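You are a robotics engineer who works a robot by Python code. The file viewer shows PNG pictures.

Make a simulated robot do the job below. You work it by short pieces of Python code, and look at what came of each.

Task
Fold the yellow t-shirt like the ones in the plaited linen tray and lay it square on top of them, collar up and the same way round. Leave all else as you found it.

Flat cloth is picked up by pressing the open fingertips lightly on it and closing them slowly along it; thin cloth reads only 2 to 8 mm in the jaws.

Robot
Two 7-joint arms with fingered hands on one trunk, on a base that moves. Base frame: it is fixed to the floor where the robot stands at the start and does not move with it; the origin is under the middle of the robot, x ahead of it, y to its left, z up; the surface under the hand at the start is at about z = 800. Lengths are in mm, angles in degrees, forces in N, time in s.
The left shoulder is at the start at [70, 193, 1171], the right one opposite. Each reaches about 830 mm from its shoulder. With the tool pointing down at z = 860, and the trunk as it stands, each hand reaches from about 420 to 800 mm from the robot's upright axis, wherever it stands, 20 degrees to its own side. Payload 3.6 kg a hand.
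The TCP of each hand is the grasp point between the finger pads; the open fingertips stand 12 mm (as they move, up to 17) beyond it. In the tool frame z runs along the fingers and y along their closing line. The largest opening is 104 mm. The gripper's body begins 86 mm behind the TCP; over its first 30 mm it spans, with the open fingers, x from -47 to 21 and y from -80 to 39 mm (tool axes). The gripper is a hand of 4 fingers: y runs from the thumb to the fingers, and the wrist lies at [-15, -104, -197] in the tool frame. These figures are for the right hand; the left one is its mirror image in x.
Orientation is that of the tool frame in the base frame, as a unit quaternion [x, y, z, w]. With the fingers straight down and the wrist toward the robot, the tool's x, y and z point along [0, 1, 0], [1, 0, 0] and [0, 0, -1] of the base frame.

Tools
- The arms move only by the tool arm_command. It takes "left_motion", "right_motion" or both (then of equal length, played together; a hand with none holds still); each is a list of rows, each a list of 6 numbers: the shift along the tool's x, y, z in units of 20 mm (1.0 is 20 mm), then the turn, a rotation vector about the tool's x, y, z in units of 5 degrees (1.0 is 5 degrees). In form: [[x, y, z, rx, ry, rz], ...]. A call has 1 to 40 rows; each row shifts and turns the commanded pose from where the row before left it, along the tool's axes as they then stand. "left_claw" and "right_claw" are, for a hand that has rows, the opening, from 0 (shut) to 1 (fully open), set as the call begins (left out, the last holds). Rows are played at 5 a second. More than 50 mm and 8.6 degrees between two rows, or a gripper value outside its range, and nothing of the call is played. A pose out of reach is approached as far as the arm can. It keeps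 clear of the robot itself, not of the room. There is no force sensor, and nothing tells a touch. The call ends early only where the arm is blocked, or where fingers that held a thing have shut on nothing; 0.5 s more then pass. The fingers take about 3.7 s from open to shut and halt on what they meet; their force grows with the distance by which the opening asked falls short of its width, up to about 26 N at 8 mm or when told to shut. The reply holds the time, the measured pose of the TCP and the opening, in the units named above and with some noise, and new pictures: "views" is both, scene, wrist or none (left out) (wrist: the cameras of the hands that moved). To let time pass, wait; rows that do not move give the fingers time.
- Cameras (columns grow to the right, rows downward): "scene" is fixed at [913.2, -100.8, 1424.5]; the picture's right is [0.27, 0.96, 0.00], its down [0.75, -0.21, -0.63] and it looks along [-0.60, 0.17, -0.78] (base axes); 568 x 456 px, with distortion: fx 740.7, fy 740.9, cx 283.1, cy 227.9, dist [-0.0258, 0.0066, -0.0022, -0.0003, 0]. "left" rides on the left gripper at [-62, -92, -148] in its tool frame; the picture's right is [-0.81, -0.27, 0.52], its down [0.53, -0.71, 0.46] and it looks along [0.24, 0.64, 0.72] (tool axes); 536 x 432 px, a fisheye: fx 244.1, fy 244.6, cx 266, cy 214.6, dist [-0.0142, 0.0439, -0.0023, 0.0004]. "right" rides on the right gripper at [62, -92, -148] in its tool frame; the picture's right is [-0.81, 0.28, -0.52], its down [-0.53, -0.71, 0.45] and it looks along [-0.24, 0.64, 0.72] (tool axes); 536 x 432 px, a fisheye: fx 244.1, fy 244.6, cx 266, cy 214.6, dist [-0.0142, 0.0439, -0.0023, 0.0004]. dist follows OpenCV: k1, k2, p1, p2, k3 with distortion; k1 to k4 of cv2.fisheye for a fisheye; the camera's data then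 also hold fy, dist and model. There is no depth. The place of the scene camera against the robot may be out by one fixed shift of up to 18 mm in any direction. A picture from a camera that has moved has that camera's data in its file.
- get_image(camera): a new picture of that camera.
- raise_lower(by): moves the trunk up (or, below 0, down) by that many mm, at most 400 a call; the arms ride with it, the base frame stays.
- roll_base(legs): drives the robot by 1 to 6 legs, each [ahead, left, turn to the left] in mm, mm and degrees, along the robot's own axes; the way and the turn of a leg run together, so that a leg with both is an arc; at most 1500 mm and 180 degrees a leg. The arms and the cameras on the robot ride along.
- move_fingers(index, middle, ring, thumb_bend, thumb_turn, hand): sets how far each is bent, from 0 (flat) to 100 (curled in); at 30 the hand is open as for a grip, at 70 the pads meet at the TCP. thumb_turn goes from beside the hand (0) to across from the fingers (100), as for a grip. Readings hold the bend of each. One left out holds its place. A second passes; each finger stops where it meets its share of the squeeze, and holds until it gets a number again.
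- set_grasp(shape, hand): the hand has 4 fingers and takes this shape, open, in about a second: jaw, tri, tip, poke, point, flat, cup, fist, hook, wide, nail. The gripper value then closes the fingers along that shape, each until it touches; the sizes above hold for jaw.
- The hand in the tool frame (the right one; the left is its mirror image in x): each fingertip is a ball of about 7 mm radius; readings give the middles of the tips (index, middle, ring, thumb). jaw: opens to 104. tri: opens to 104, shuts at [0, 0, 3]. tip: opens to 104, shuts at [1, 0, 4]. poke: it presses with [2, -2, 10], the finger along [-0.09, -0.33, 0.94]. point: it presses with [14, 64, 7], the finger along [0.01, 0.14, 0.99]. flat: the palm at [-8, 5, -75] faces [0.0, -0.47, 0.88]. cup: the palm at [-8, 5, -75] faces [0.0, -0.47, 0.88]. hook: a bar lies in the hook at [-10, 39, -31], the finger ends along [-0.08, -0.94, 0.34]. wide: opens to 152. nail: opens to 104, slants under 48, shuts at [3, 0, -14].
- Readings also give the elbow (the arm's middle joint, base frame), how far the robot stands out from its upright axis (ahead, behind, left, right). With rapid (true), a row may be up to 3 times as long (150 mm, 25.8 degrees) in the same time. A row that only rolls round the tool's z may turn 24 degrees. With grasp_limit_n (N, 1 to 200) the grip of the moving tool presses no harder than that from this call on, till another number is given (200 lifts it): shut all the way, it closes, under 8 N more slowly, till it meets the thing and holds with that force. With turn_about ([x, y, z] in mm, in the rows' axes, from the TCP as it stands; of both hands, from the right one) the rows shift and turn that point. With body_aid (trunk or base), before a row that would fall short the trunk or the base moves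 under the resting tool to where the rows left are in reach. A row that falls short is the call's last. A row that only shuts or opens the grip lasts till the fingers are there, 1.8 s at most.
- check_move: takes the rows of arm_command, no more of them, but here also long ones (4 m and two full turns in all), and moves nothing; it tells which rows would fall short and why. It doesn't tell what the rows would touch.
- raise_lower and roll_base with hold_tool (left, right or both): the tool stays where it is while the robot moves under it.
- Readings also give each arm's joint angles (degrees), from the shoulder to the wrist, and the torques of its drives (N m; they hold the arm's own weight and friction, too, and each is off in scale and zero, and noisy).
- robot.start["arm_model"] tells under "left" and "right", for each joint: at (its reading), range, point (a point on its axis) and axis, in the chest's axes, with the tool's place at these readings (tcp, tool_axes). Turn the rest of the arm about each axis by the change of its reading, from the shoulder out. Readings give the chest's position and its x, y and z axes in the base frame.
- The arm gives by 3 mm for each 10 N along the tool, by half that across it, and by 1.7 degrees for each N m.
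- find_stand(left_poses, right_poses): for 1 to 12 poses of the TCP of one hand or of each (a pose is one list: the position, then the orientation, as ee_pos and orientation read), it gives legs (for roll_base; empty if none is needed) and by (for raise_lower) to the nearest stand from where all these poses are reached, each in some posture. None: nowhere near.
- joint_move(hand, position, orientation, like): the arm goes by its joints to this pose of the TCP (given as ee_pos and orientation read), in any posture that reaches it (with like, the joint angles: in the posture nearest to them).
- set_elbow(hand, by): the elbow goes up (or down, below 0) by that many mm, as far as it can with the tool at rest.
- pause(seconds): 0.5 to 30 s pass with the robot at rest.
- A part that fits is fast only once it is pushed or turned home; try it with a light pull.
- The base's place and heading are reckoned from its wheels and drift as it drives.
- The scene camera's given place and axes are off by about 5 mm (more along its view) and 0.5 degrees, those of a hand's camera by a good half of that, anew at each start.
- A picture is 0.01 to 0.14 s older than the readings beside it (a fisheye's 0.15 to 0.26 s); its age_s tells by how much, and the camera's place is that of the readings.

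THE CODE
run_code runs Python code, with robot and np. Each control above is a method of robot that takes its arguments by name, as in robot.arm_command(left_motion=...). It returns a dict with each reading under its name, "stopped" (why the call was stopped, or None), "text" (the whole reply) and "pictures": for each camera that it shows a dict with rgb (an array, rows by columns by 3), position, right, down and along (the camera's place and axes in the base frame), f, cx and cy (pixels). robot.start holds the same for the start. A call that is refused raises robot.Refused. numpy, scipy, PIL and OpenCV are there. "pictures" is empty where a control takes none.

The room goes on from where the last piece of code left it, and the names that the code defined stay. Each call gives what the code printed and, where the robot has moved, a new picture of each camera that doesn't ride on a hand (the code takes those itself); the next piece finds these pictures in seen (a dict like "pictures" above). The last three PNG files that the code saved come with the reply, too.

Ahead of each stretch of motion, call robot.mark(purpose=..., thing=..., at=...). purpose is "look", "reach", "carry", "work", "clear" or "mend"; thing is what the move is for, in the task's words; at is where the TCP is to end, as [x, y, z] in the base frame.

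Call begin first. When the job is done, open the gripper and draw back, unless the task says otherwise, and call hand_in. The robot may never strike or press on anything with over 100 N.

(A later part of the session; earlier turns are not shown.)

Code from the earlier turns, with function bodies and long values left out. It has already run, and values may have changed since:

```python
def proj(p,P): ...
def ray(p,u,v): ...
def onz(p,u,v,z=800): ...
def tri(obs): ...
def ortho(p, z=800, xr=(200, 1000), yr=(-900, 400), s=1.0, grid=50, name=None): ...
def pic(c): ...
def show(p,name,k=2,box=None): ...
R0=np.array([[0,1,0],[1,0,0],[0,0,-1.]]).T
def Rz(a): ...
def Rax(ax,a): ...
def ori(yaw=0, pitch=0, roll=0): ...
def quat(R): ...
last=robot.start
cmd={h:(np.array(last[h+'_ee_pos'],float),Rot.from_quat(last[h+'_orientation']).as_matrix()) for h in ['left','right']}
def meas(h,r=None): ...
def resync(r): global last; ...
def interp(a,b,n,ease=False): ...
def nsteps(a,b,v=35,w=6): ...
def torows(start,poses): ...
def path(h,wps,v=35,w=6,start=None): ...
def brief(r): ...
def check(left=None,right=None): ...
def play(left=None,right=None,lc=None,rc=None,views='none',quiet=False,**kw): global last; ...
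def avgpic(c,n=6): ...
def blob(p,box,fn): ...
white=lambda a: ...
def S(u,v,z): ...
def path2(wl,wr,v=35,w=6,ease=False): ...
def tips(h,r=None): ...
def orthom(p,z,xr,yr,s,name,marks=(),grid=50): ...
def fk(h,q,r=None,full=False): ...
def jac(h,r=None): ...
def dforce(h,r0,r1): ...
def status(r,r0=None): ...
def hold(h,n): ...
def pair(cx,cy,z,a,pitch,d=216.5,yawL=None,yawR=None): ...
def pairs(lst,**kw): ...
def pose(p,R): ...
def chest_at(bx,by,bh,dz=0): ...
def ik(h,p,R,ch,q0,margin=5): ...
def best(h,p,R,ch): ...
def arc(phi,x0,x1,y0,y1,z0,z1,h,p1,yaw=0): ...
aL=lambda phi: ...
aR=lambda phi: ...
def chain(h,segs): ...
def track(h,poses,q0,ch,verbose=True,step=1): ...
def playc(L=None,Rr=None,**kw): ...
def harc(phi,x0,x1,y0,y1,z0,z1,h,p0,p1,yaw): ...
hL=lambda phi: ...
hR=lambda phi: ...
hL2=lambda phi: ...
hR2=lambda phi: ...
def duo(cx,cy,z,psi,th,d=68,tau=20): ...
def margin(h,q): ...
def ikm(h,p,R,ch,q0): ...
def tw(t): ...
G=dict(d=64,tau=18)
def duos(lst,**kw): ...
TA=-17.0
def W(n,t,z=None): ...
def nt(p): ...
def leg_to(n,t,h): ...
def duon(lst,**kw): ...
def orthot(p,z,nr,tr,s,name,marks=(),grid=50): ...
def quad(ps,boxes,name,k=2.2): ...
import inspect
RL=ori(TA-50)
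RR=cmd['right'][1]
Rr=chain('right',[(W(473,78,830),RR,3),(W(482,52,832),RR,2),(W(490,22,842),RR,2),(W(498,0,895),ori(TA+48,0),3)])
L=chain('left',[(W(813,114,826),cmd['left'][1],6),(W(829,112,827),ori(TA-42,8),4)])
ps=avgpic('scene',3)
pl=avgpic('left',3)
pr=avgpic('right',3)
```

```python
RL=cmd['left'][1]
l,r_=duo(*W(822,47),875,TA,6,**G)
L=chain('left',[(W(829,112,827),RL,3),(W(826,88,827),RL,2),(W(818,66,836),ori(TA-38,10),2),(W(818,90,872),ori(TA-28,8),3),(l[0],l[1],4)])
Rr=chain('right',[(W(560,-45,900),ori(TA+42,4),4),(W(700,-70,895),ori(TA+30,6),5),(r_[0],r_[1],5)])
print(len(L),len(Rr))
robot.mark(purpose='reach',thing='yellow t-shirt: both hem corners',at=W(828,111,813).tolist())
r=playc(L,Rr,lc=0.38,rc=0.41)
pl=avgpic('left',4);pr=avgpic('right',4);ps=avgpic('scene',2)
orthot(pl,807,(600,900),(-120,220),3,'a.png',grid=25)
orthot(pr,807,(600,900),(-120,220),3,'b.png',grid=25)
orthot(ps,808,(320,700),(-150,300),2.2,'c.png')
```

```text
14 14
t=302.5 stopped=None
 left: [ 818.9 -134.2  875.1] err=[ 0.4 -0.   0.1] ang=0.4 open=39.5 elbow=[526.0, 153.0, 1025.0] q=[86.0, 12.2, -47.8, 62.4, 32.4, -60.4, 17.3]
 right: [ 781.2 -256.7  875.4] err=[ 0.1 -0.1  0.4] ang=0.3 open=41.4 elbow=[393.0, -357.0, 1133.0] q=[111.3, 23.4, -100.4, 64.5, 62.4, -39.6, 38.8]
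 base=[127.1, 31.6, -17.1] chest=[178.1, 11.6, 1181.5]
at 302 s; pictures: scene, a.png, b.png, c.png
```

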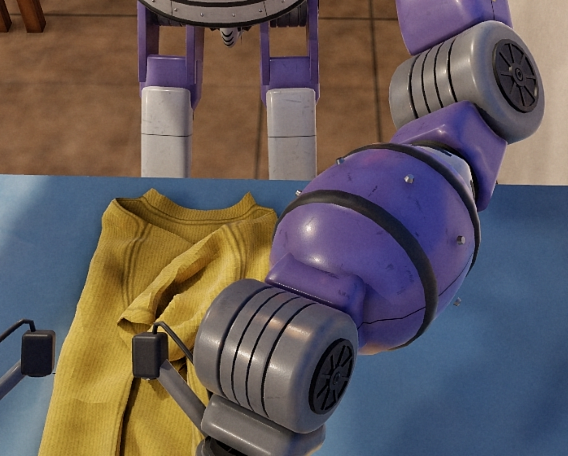

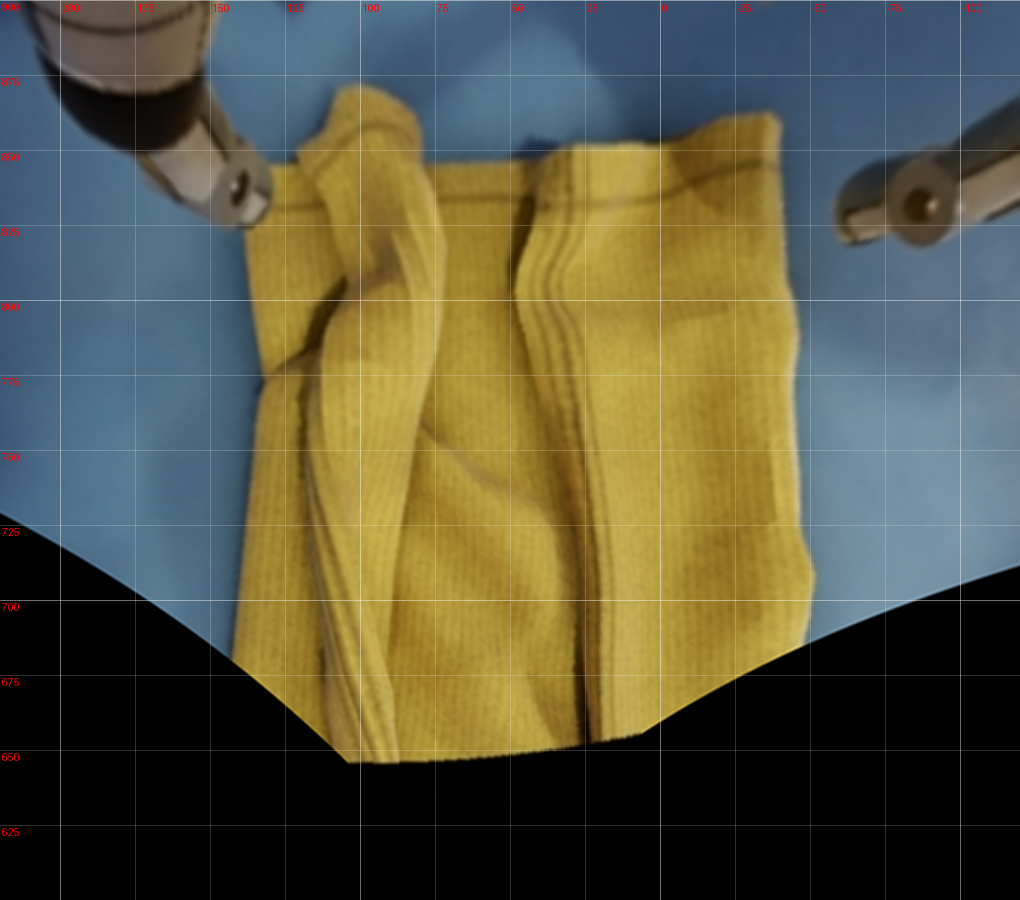

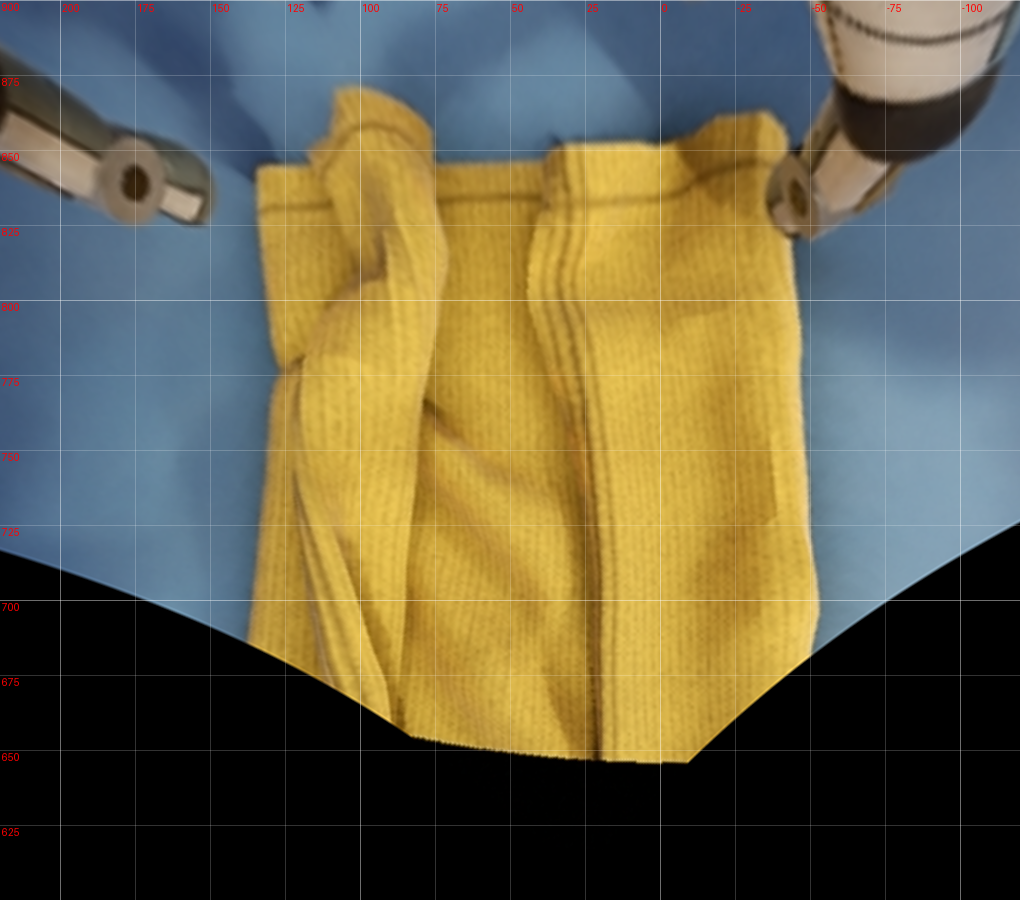

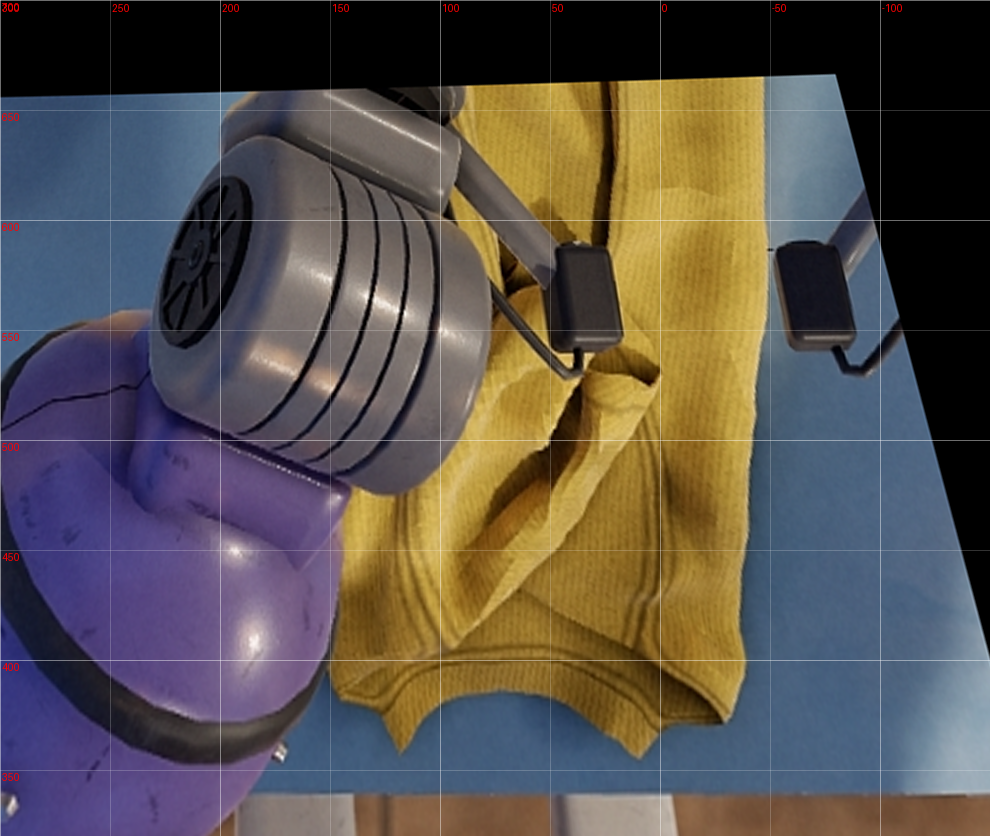

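```python
robot.mark(purpose='mend',thing='yellow t-shirt: doubled-back left flap',at=W(788,60,828).tolist())
RL=ori(TA-50,0)
L=chain('left',[(W(788,112,848),RL,4),(W(786,111,824),RL,2)])
Rr=chain('right',[(W(815,-70,880),cmd['right'][1],6)])
r0=last
r=playc(L,Rr,lc=0.27,quiet=True)
if r:
    r=play([cmd['left']]*7,None,lc=0,quiet=True); status(r,r0)
    L=chain('left',[(W(786,100,840),RL,2),(W(786,78,840),RL,2)])
    r=playc(L,None)
    pl=avgpic('left',3);pr=avgpic('right',3)
    orthot(pl,807,(600,900),(-120,220),3,'a.png',grid=25)
    orthot(pr,807,(600,900),(-120,220),3,'b.png',grid=25)
```

```text
left [ 784.1 -123.6  823.7] err [-0.   0.1 -0.3] open 0.0 tipz [820.1 821.6 824.3 822.7] F [ 1.6 -1.1 -0.6]
  right [ 758.7 -305.8  880.3] err [-0.2 -0.6  0.3] open 41.4 tipz [878.4 880.  884.7 874.5] F [-1.  -0.4  1.2]
t=308.4 stopped=None
 left: [ 774.5 -155.3  839.5] err=[ 0.  -0.1 -0.5] ang=0.3 open=0.0 elbow=[526.0, 133.0, 1035.0] q=[87.8, 8.5, -47.4, 49.2, 59.1, -60.9, -26.5]
 right: [ 758.7 -305.8  880.3] err=[-0.2 -0.6  0.3] ang=0.2 open=41.4 elbow=[366.0, -391.0, 1140.0] q=[112.0, 31.3, -101.0, 69.4, 64.8, -37.6, 34.9]
 base=[127.1, 31.6, -17.1] chest=[177.8, 11.5, 1182.6]
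at 309 s; pictures: scene, a.png, b.png
```

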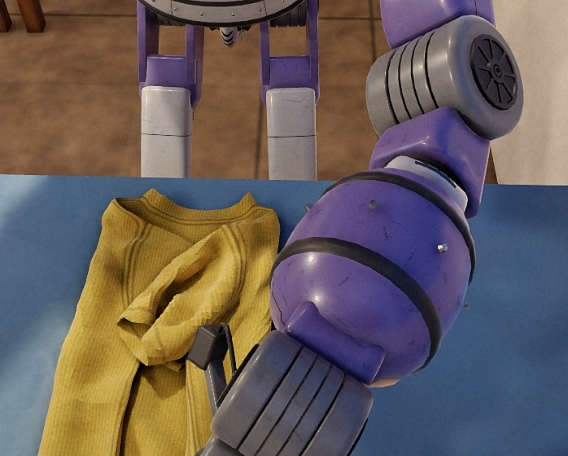

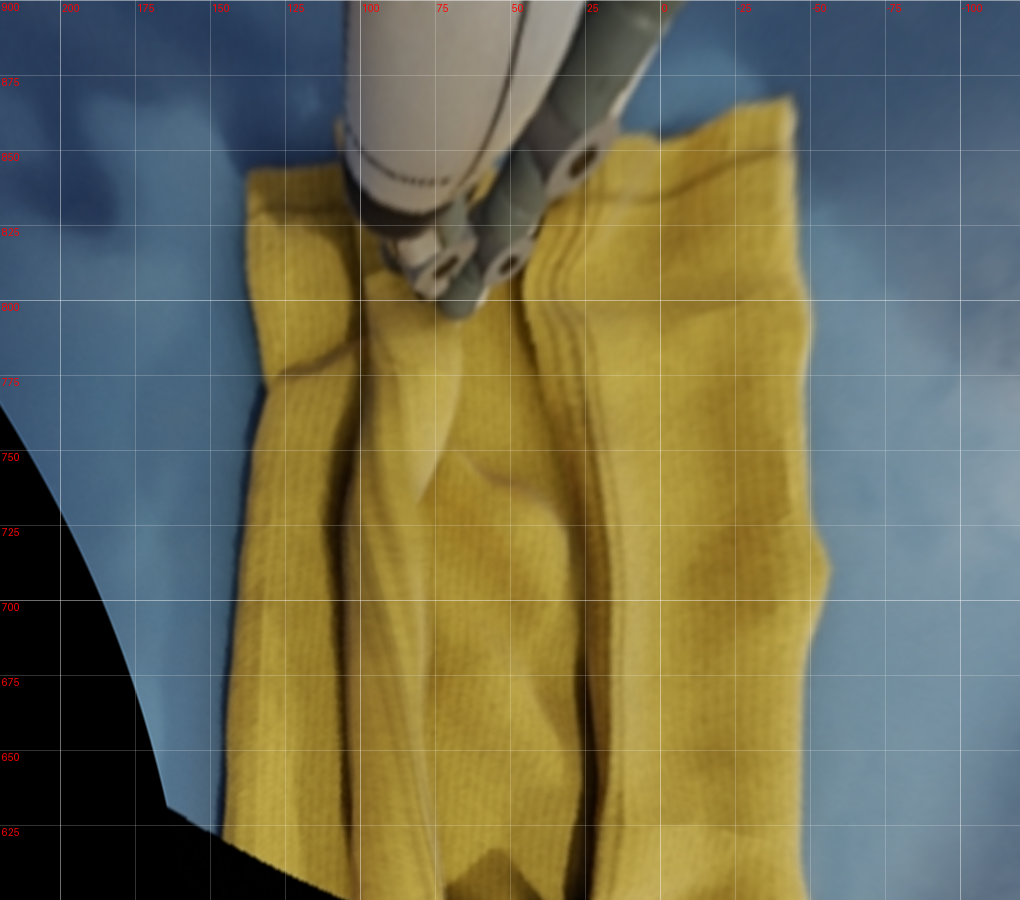

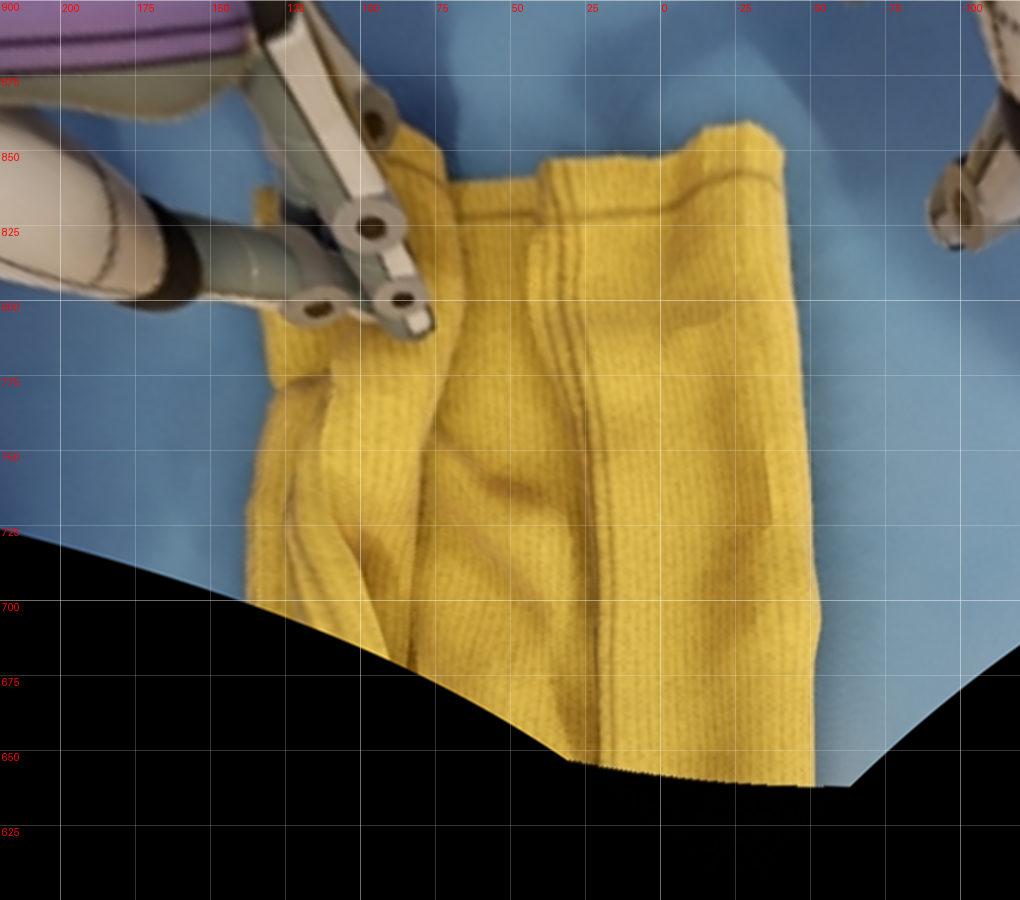

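```python
robot.mark(purpose='reach',thing='yellow t-shirt: both hem corners',at=W(828,110,812).tolist())
L,Rr=duon([(815,46.5,858,0,4,4),(828,46.5,835,0,0,3),(828,46.5,812,0,0,3)],**G)
r0=last
r=playc(L,Rr,lc=0.43,rc=0.43,quiet=True)
if r:
    status(r,r0)
    pl0=pic('left');pr0=pic('right')
    r=play([cmd['left']]*9,[cmd['right']]*9,lc=0,rc=0,quiet=True); status(r,r0)
    robot.mark(purpose='work',thing='yellow t-shirt: fold the hem up to the shoulders',at=W(442,118,835).tolist())
    L,Rr=duon([(823,46.5,832,0,0,2),(803,47,868,0,3,3)],**G)
    r=playc(L,Rr)
    pl=avgpic('left',3);pr=avgpic('right',3)
    quad([pl0,pr0,pl,pr],[(150,130,536,432),(0,130,386,432)]*2,'a.png',1.6)
```

```text
left [ 823.8 -136.1  812.9] err [-0.3  0.3  0.9] open 43.3 tipz [808.2 808.7 813.3 809.6] F [-1.7  1.9  5. ]
  right [ 786.5 -259.3  814.3] err [-0.2 -0.5  2.3] open 44.1 tipz [810.6 810.4 813.8 812. ] F [ 2.2 -0.3  1.3]
  left [ 823.7 -136.5  813. ] err [-0.4 -0.1  1. ] open 0.0 tipz [808.8 810.2 812.3 810.6] F [-1.1  0.8  4.2]
  right [ 786.4 -259.1  814.9] err [-0.3 -0.3  2.9] open 0.0 tipz [811.4 810.1 813.6 812.5] F [0.5 0.  3.4]
t=317.6 stopped=None
 left: [ 800.4 -128.8  867.4] err=[ 0.  -0.2 -0.6] ang=0.2 open=0.0 elbow=[524.0, 161.0, 1020.0] q=[84.7, 13.5, -48.4, 66.1, 33.3, -64.3, 19.2]
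 right: [ 762.4 -252.1  868.8] err=[-0.5 -1.1  0.8] ang=0.1 open=0.0 elbow=[387.0, -366.0, 1135.0] q=[111.8, 25.2, -101.5, 68.6, 63.7, -41.4, 40.5]
 base=[127.1, 31.6, -17.1] chest=[178.3, 11.4, 1181.3]
at 318 s; pictures: scene, a.png
```

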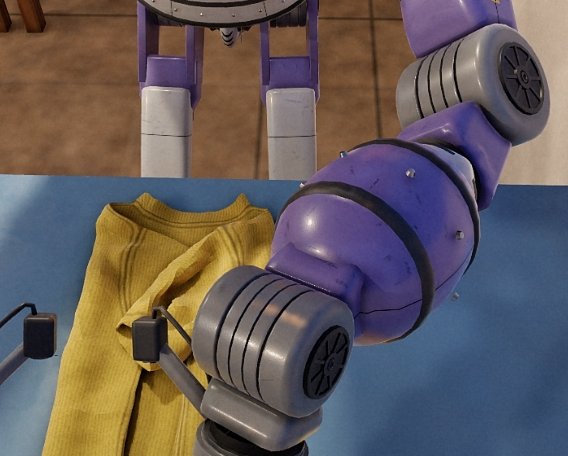

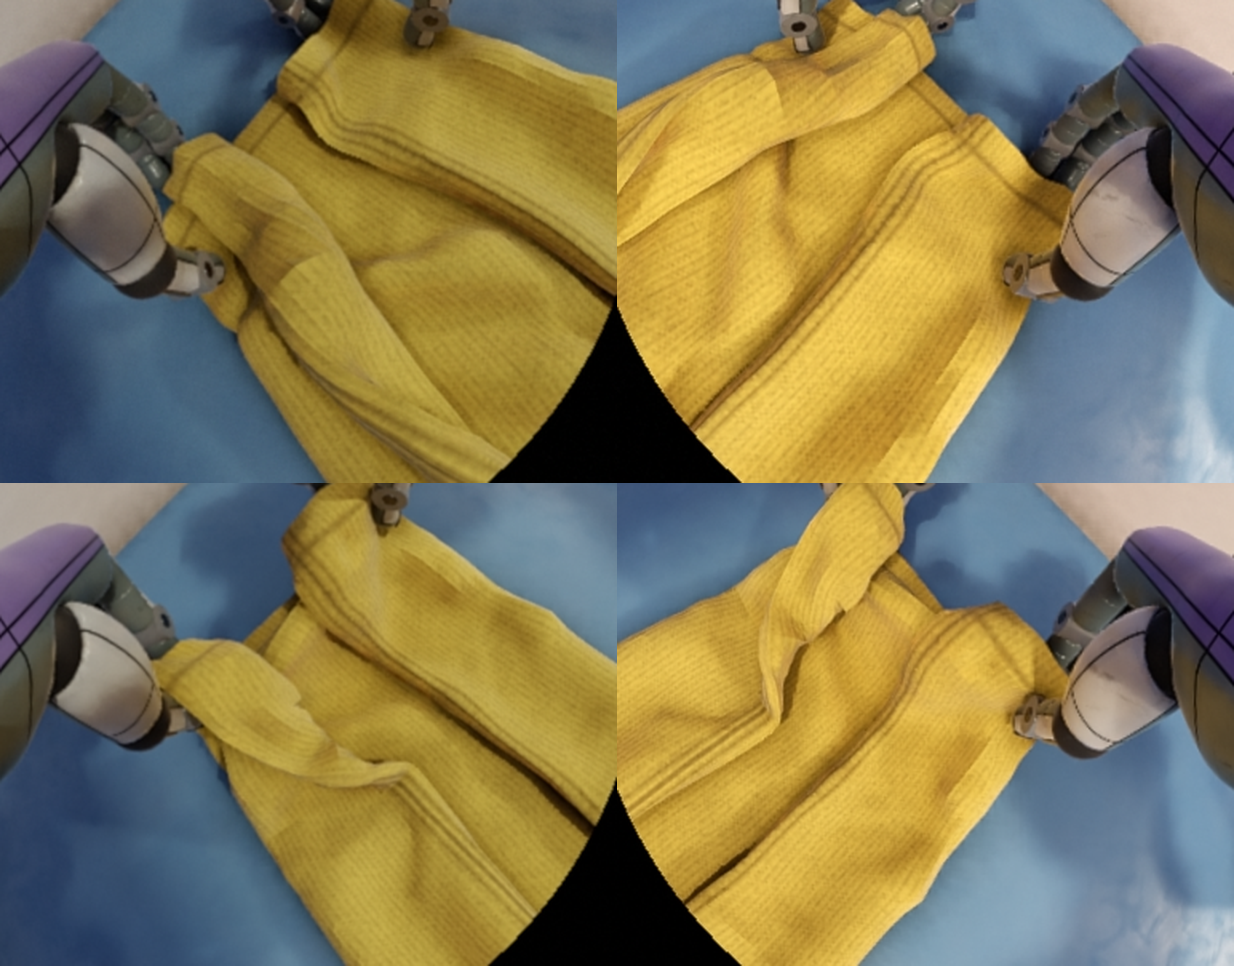

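```python
L,Rr=duon([(765,48,912,0,7,3),(695,50,955,0,10,3)],**G)
r=playc(L,Rr,quiet=True)
if r:
    r=robot.roll_base(legs=[[-150,0,0]]); resync(r); brief(r)
    print({h:(np.round(nt(cmd[h][0]),1)) for h in cmd})
    pl=avgpic('left',3);pr=avgpic('right',3);ps=avgpic('scene',3)
    orthot(pl,806,(320,700),(-120,220),2.8,'a.png',grid=25)
    orthot(pr,806,(320,700),(-120,220),2.8,'b.png',grid=25)
    show(ps,'c.png',2)
```

```text
t=321.1 stopped=None
 left: [553.2 -51.3 954.5] err=[0. 0. 0.] ang=0.0 open=0.0 elbow=[368.0, 279.0, 1005.0] q=[78.5, 26.5, -47.1, 108.9, 28.6, -84.0, 35.1]
 right: [ 514.8 -174.8  955.3] err=[0. 0. 0.] ang=0.0 open=0.0 elbow=[181.0, -386.0, 1180.0] q=[120.8, 41.4, -101.1, 110.3, 45.0, -58.0, 66.5]
 base=[-11.5, 65.7, -17.3] chest=[33.1, 55.1, 1181.8]
{'left': array([544. , 112.7, 954.5]), 'right': array([543.4, -16.6, 955.3])}
at 322 s; pictures: scene, a.png, b.png, c.png
```

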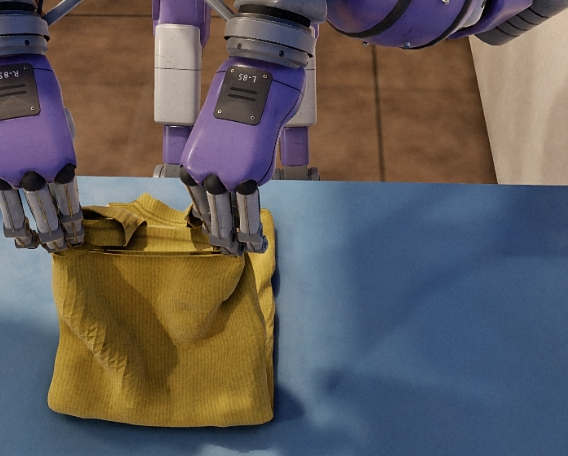

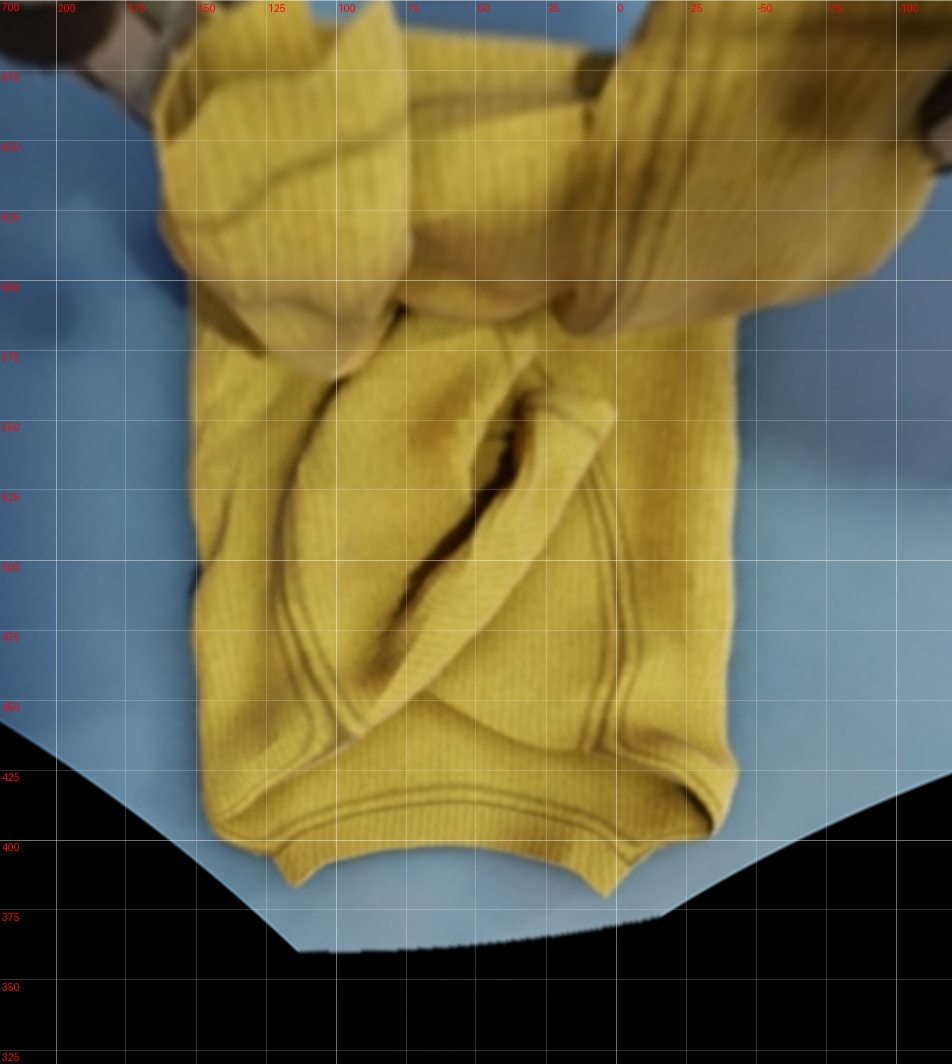

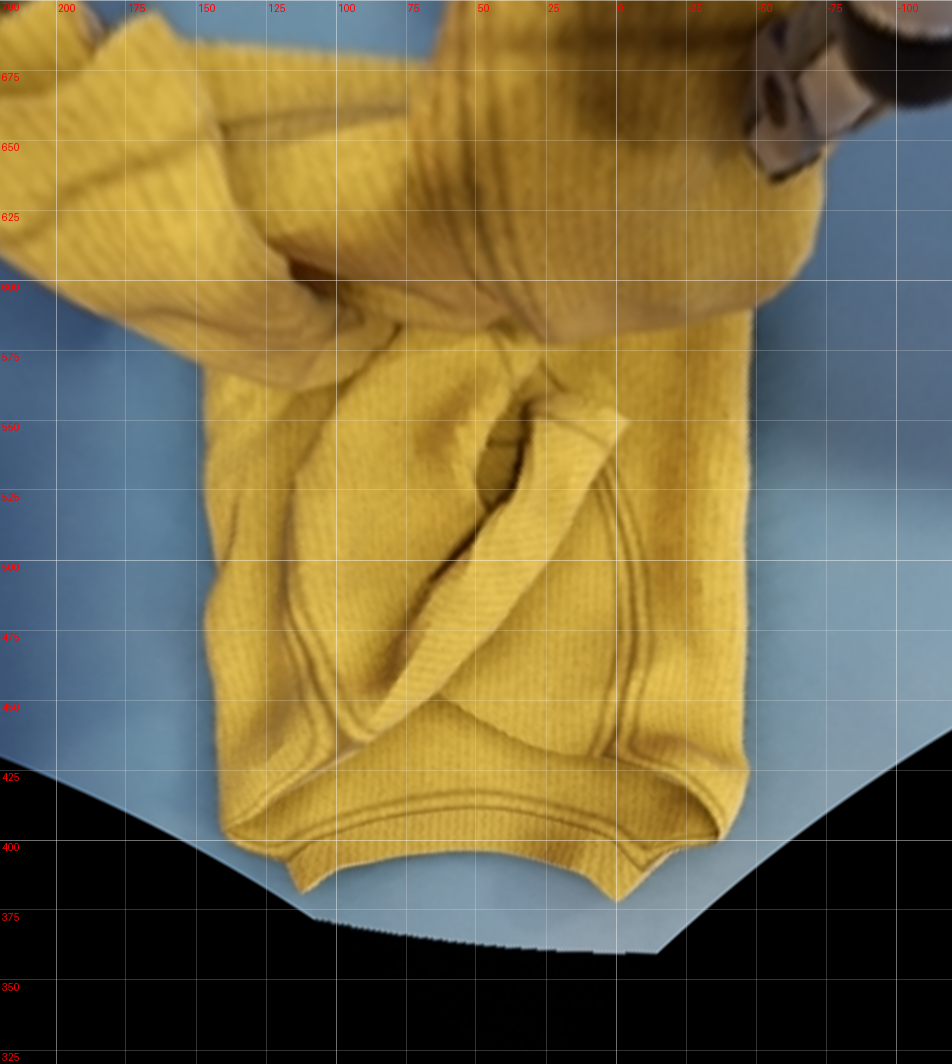

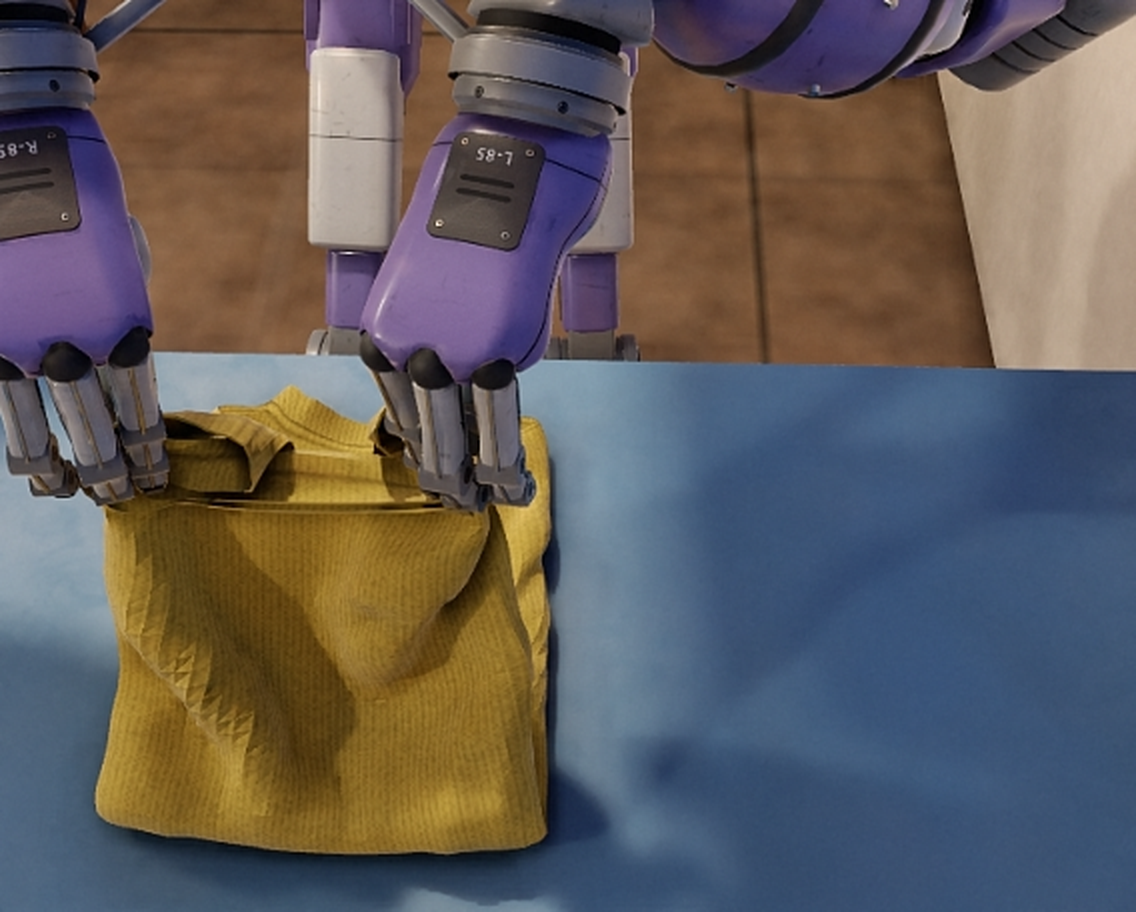

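```python
L,Rr=duon([(495,52,925,0,9,3),(462,54,875,0,7,3),(453,54,845,0,6,2)],**G)
r=playc(L,Rr)
pl=avgpic('left',3);pr=avgpic('right',3);ps=avgpic('scene',3)
orthot(ps,812,(320,680),(-120,220),2.8,'a.png',grid=25)
orthot(pr,812,(320,680),(-120,220),2.8,'b.png',grid=25)
show(pl,'c.png',2)
```

```text
t=325.2 stopped=None
 left: [468.  -19.8 844.3] err=[ 0.3 -0.2 -0.7] ang=0.2 open=0.0 elbow=[307.0, 329.0, 951.0] q=[60.3, 32.9, -51.8, 120.7, 17.8, -79.7, 42.7]
 right: [ 430.4 -142.1  844.5] err=[ 0.1 -0.1 -0.5] ang=0.1 open=0.0 elbow=[165.0, -390.0, 1117.0] q=[106.6, 43.3, -106.1, 121.4, 25.7, -62.5, 80.3]
 base=[-11.9, 65.8, -17.3] chest=[33.2, 55.1, 1182.1]
at 326 s; pictures: scene, a.png, b.png, c.png
```

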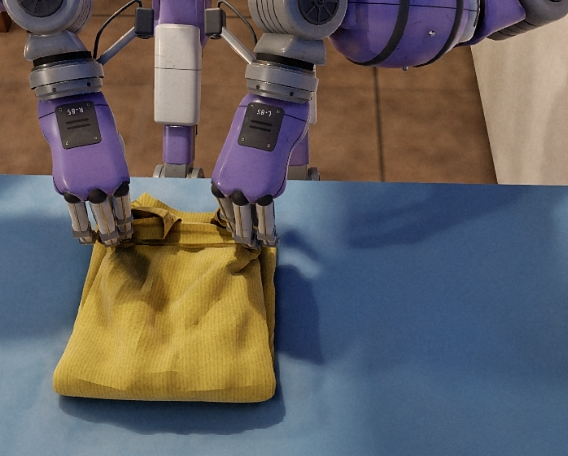

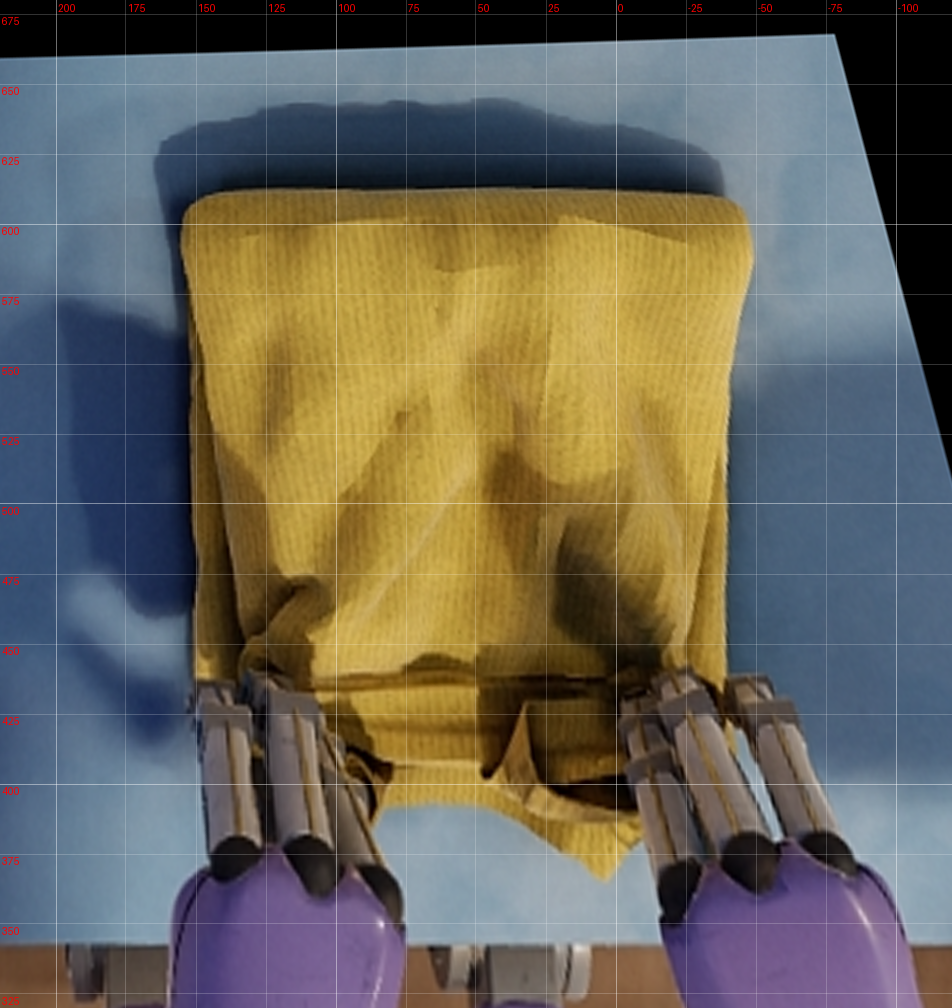

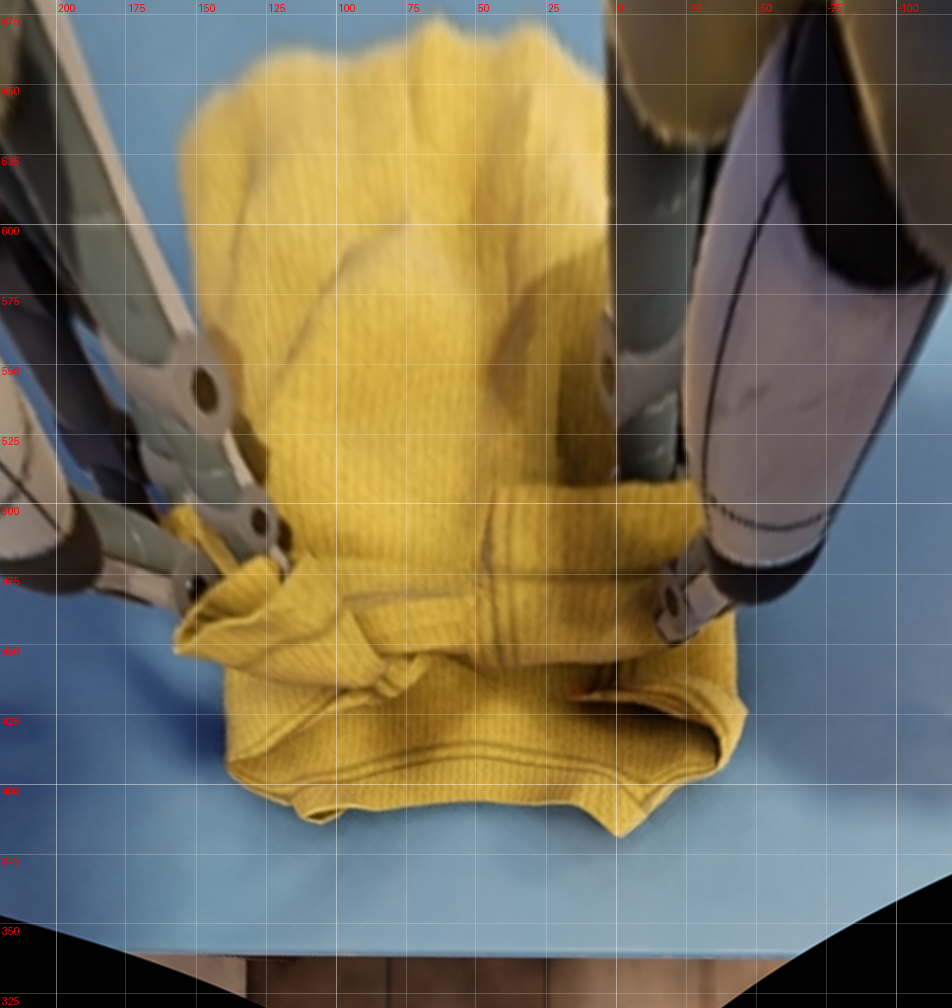

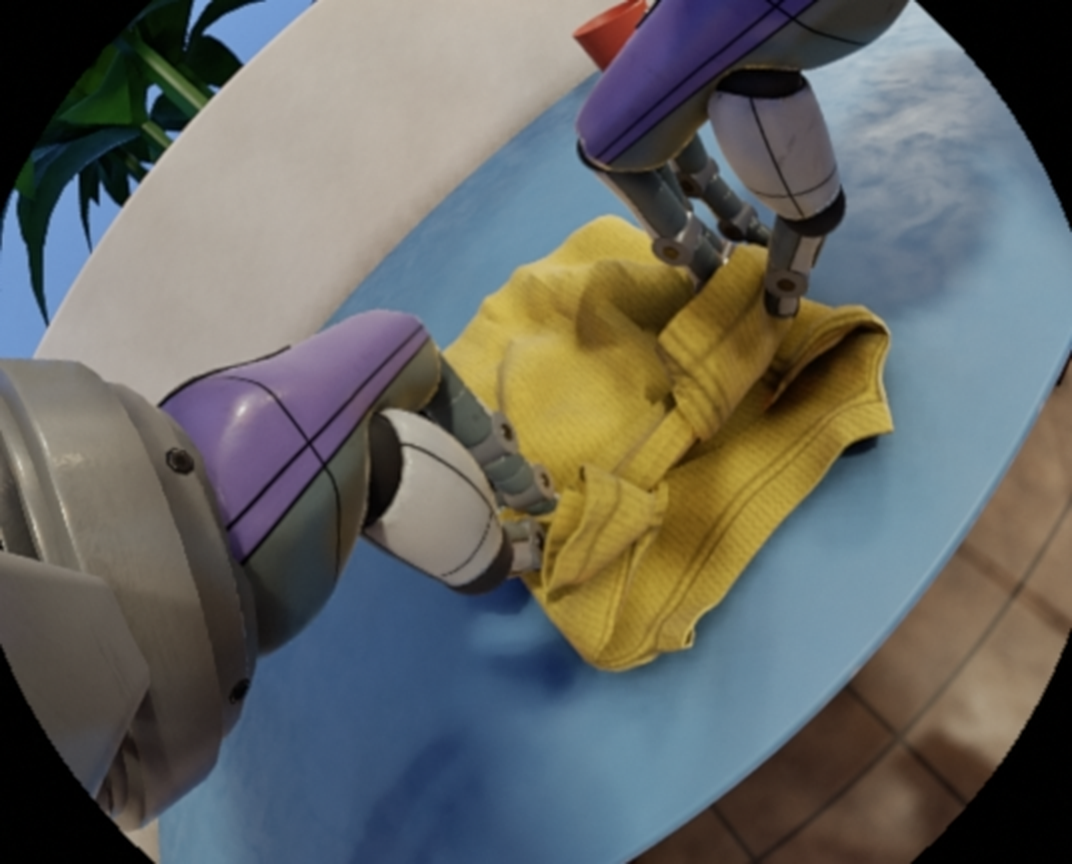

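```python
L,Rr=duon([(447,54,836,0,5,2)],**G)
r=playc(L,Rr,quiet=True)
robot.mark(purpose='clear',thing='yellow t-shirt: let go of the hem and brush it flat',at=W(410,118,885).tolist())
L,Rr=duon([(447,54,836,0,5,3),(420,54,836,0,4,2),(394,54,838,0,3,2),(392,54,860,0,3,2),(415,54,895,0,4,2)],**G)
r=playc(L,Rr,lc=0.3,rc=0.3)
pl=avgpic('left',3);pr=avgpic('right',3);ps=avgpic('scene',3)
orthot(ps,815,(320,680),(-120,220),2.8,'a.png',grid=25)
orthot(pr,815,(320,680),(-120,220),2.8,'b.png',grid=25)
show(pl,'c.png',2)
```

```text
t=330.7 stopped=None
 left: [431.1  -8.6 894.6] err=[-0.3 -0.1 -0.4] ang=0.3 open=32.7 elbow=[317.0, 328.0, 959.0] q=[62.8, 33.1, -49.0, 131.6, 23.1, -92.7, 45.2]
 right: [ 394.5 -131.1  894. ] err=[ 0.6 -0.2 -1. ] ang=0.1 open=30.4 elbow=[156.0, -400.0, 1142.0] q=[112.0, 46.3, -103.3, 132.1, 34.1, -70.0, 80.3]
 base=[-11.9, 65.8, -17.3] chest=[33.3, 55.0, 1181.8]
at 331 s; pictures: scene, a.png, b.png, c.png
```

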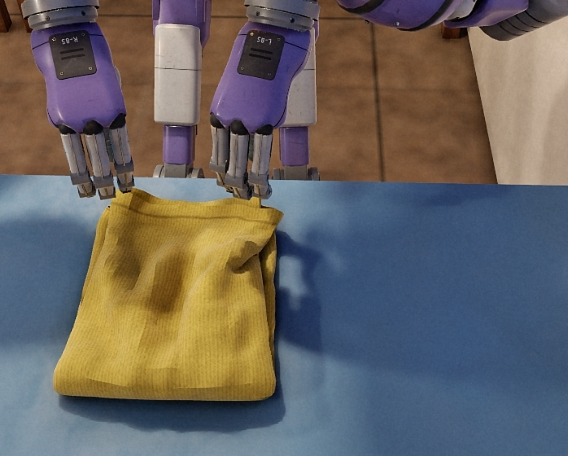

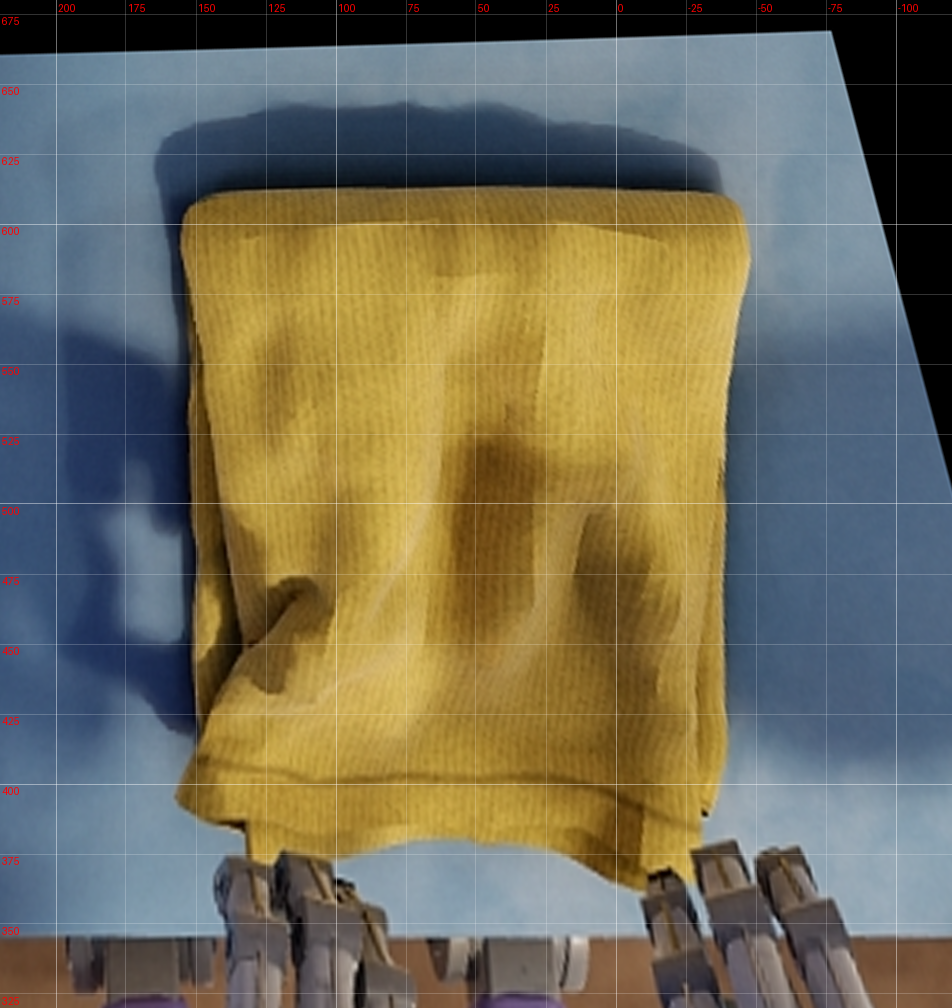

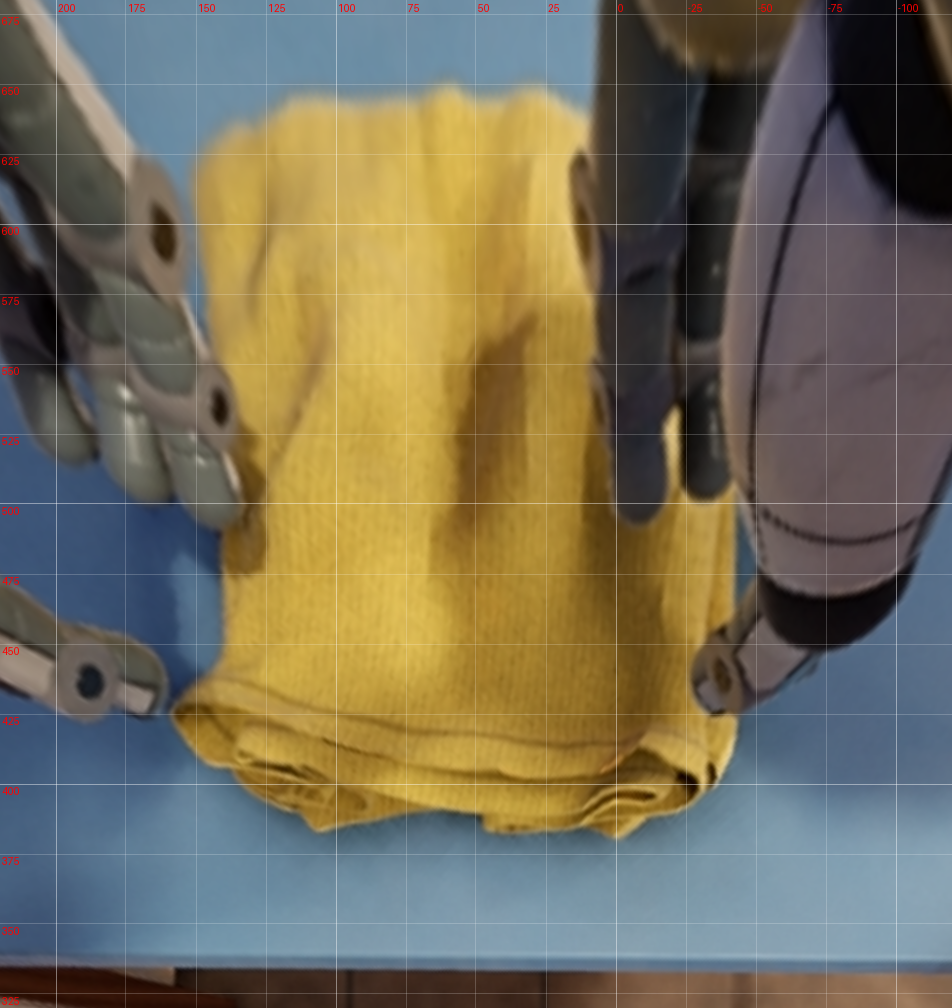

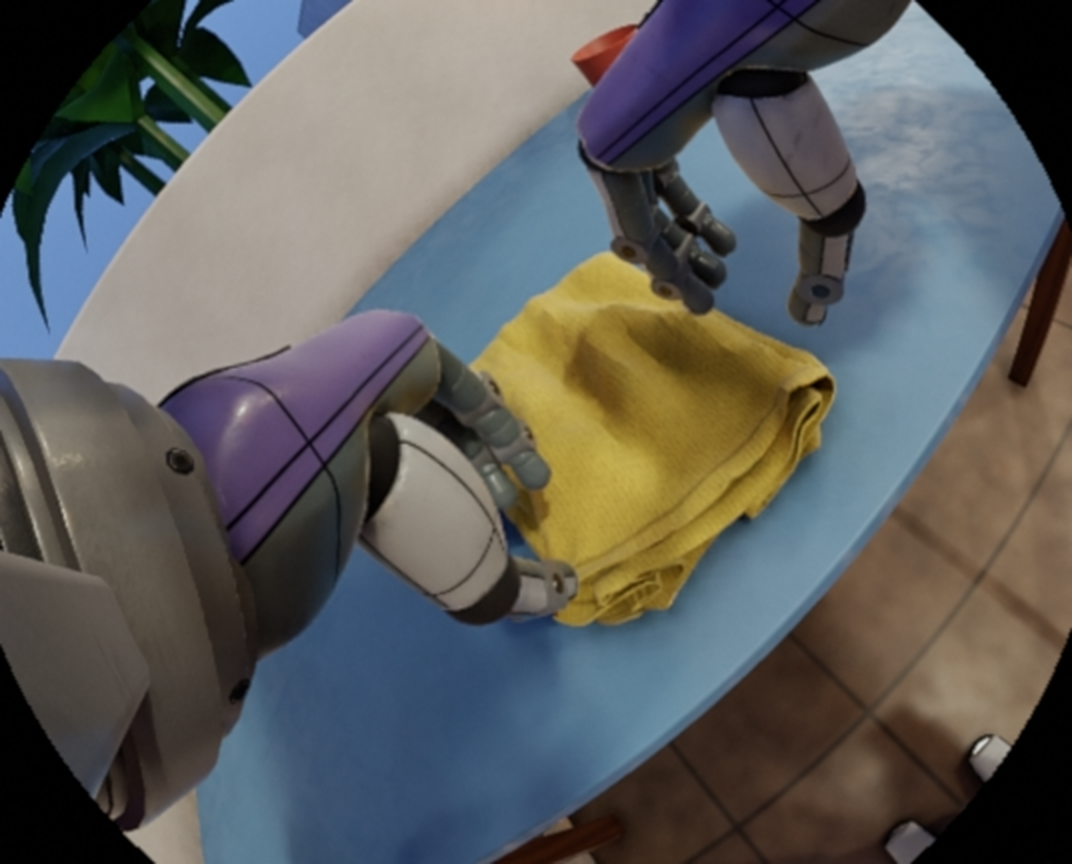

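```python
def duo2(n,t,z,dpsi,th,d=64,tau=6,phi=10):
    psi=TA+dpsi
    w=np.array([-np.sin(np.radians(psi)),np.cos(np.radians(psi)),0]);c=W(n,t,z)
    B=Rz(psi)@Rax([0,1,0],-th)
    return (c+d*w,B@Rax([1,0,0],-phi)@Rz(-tau)@R0),(c-d*w,B@Rax([1,0,0],phi)@Rz(tau)@R0)
def P7(a): return [*map(float,a[0]),*map(float,quat(a[1]))]
for th in [62,75,85]:
    ps_=[duo(*W(482,54),817,TA,0,**G),duo(*W(370,54),817,TA,0,**G),duo2(250,54,815,0,th),duo2(316,54,812,0,th),duo2(480,54,1060,0,45)]
    r=robot.find_stand(left_poses=[P7(p[0]) for p in ps_],right_poses=[P7(p[1]) for p in ps_])
    print(th,r['text'])
l,r_=duo2(316,54,812,0,75)
for nm,a,sx in (('L',l,-1),('R',r_,1)):
    print(nm,'cam',nt(a[0]+a[1]@[62*sx,-92,-148]).round(),'wrist',nt(a[0]+a[1]@[-15*sx,-104,-197]).round())
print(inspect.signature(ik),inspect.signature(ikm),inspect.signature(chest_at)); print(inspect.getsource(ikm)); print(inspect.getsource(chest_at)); print(last['trunk travel left (down, up)'], last['stands out'])
```

```text
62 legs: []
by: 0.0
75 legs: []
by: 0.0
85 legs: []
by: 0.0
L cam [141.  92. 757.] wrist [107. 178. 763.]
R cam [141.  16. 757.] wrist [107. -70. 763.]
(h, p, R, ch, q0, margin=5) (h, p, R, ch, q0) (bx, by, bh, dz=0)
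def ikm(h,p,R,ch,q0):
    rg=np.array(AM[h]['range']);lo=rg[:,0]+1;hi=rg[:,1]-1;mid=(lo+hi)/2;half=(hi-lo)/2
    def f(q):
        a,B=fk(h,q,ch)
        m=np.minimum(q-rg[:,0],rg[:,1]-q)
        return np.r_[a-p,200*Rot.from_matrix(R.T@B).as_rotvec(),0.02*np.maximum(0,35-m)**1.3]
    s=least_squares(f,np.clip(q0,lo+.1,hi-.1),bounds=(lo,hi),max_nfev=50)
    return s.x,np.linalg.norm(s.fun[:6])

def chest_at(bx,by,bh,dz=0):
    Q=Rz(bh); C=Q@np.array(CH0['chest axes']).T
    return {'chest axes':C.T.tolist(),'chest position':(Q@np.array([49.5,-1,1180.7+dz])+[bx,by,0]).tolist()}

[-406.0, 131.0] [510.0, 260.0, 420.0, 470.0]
at 331 s; pictures: scene
```

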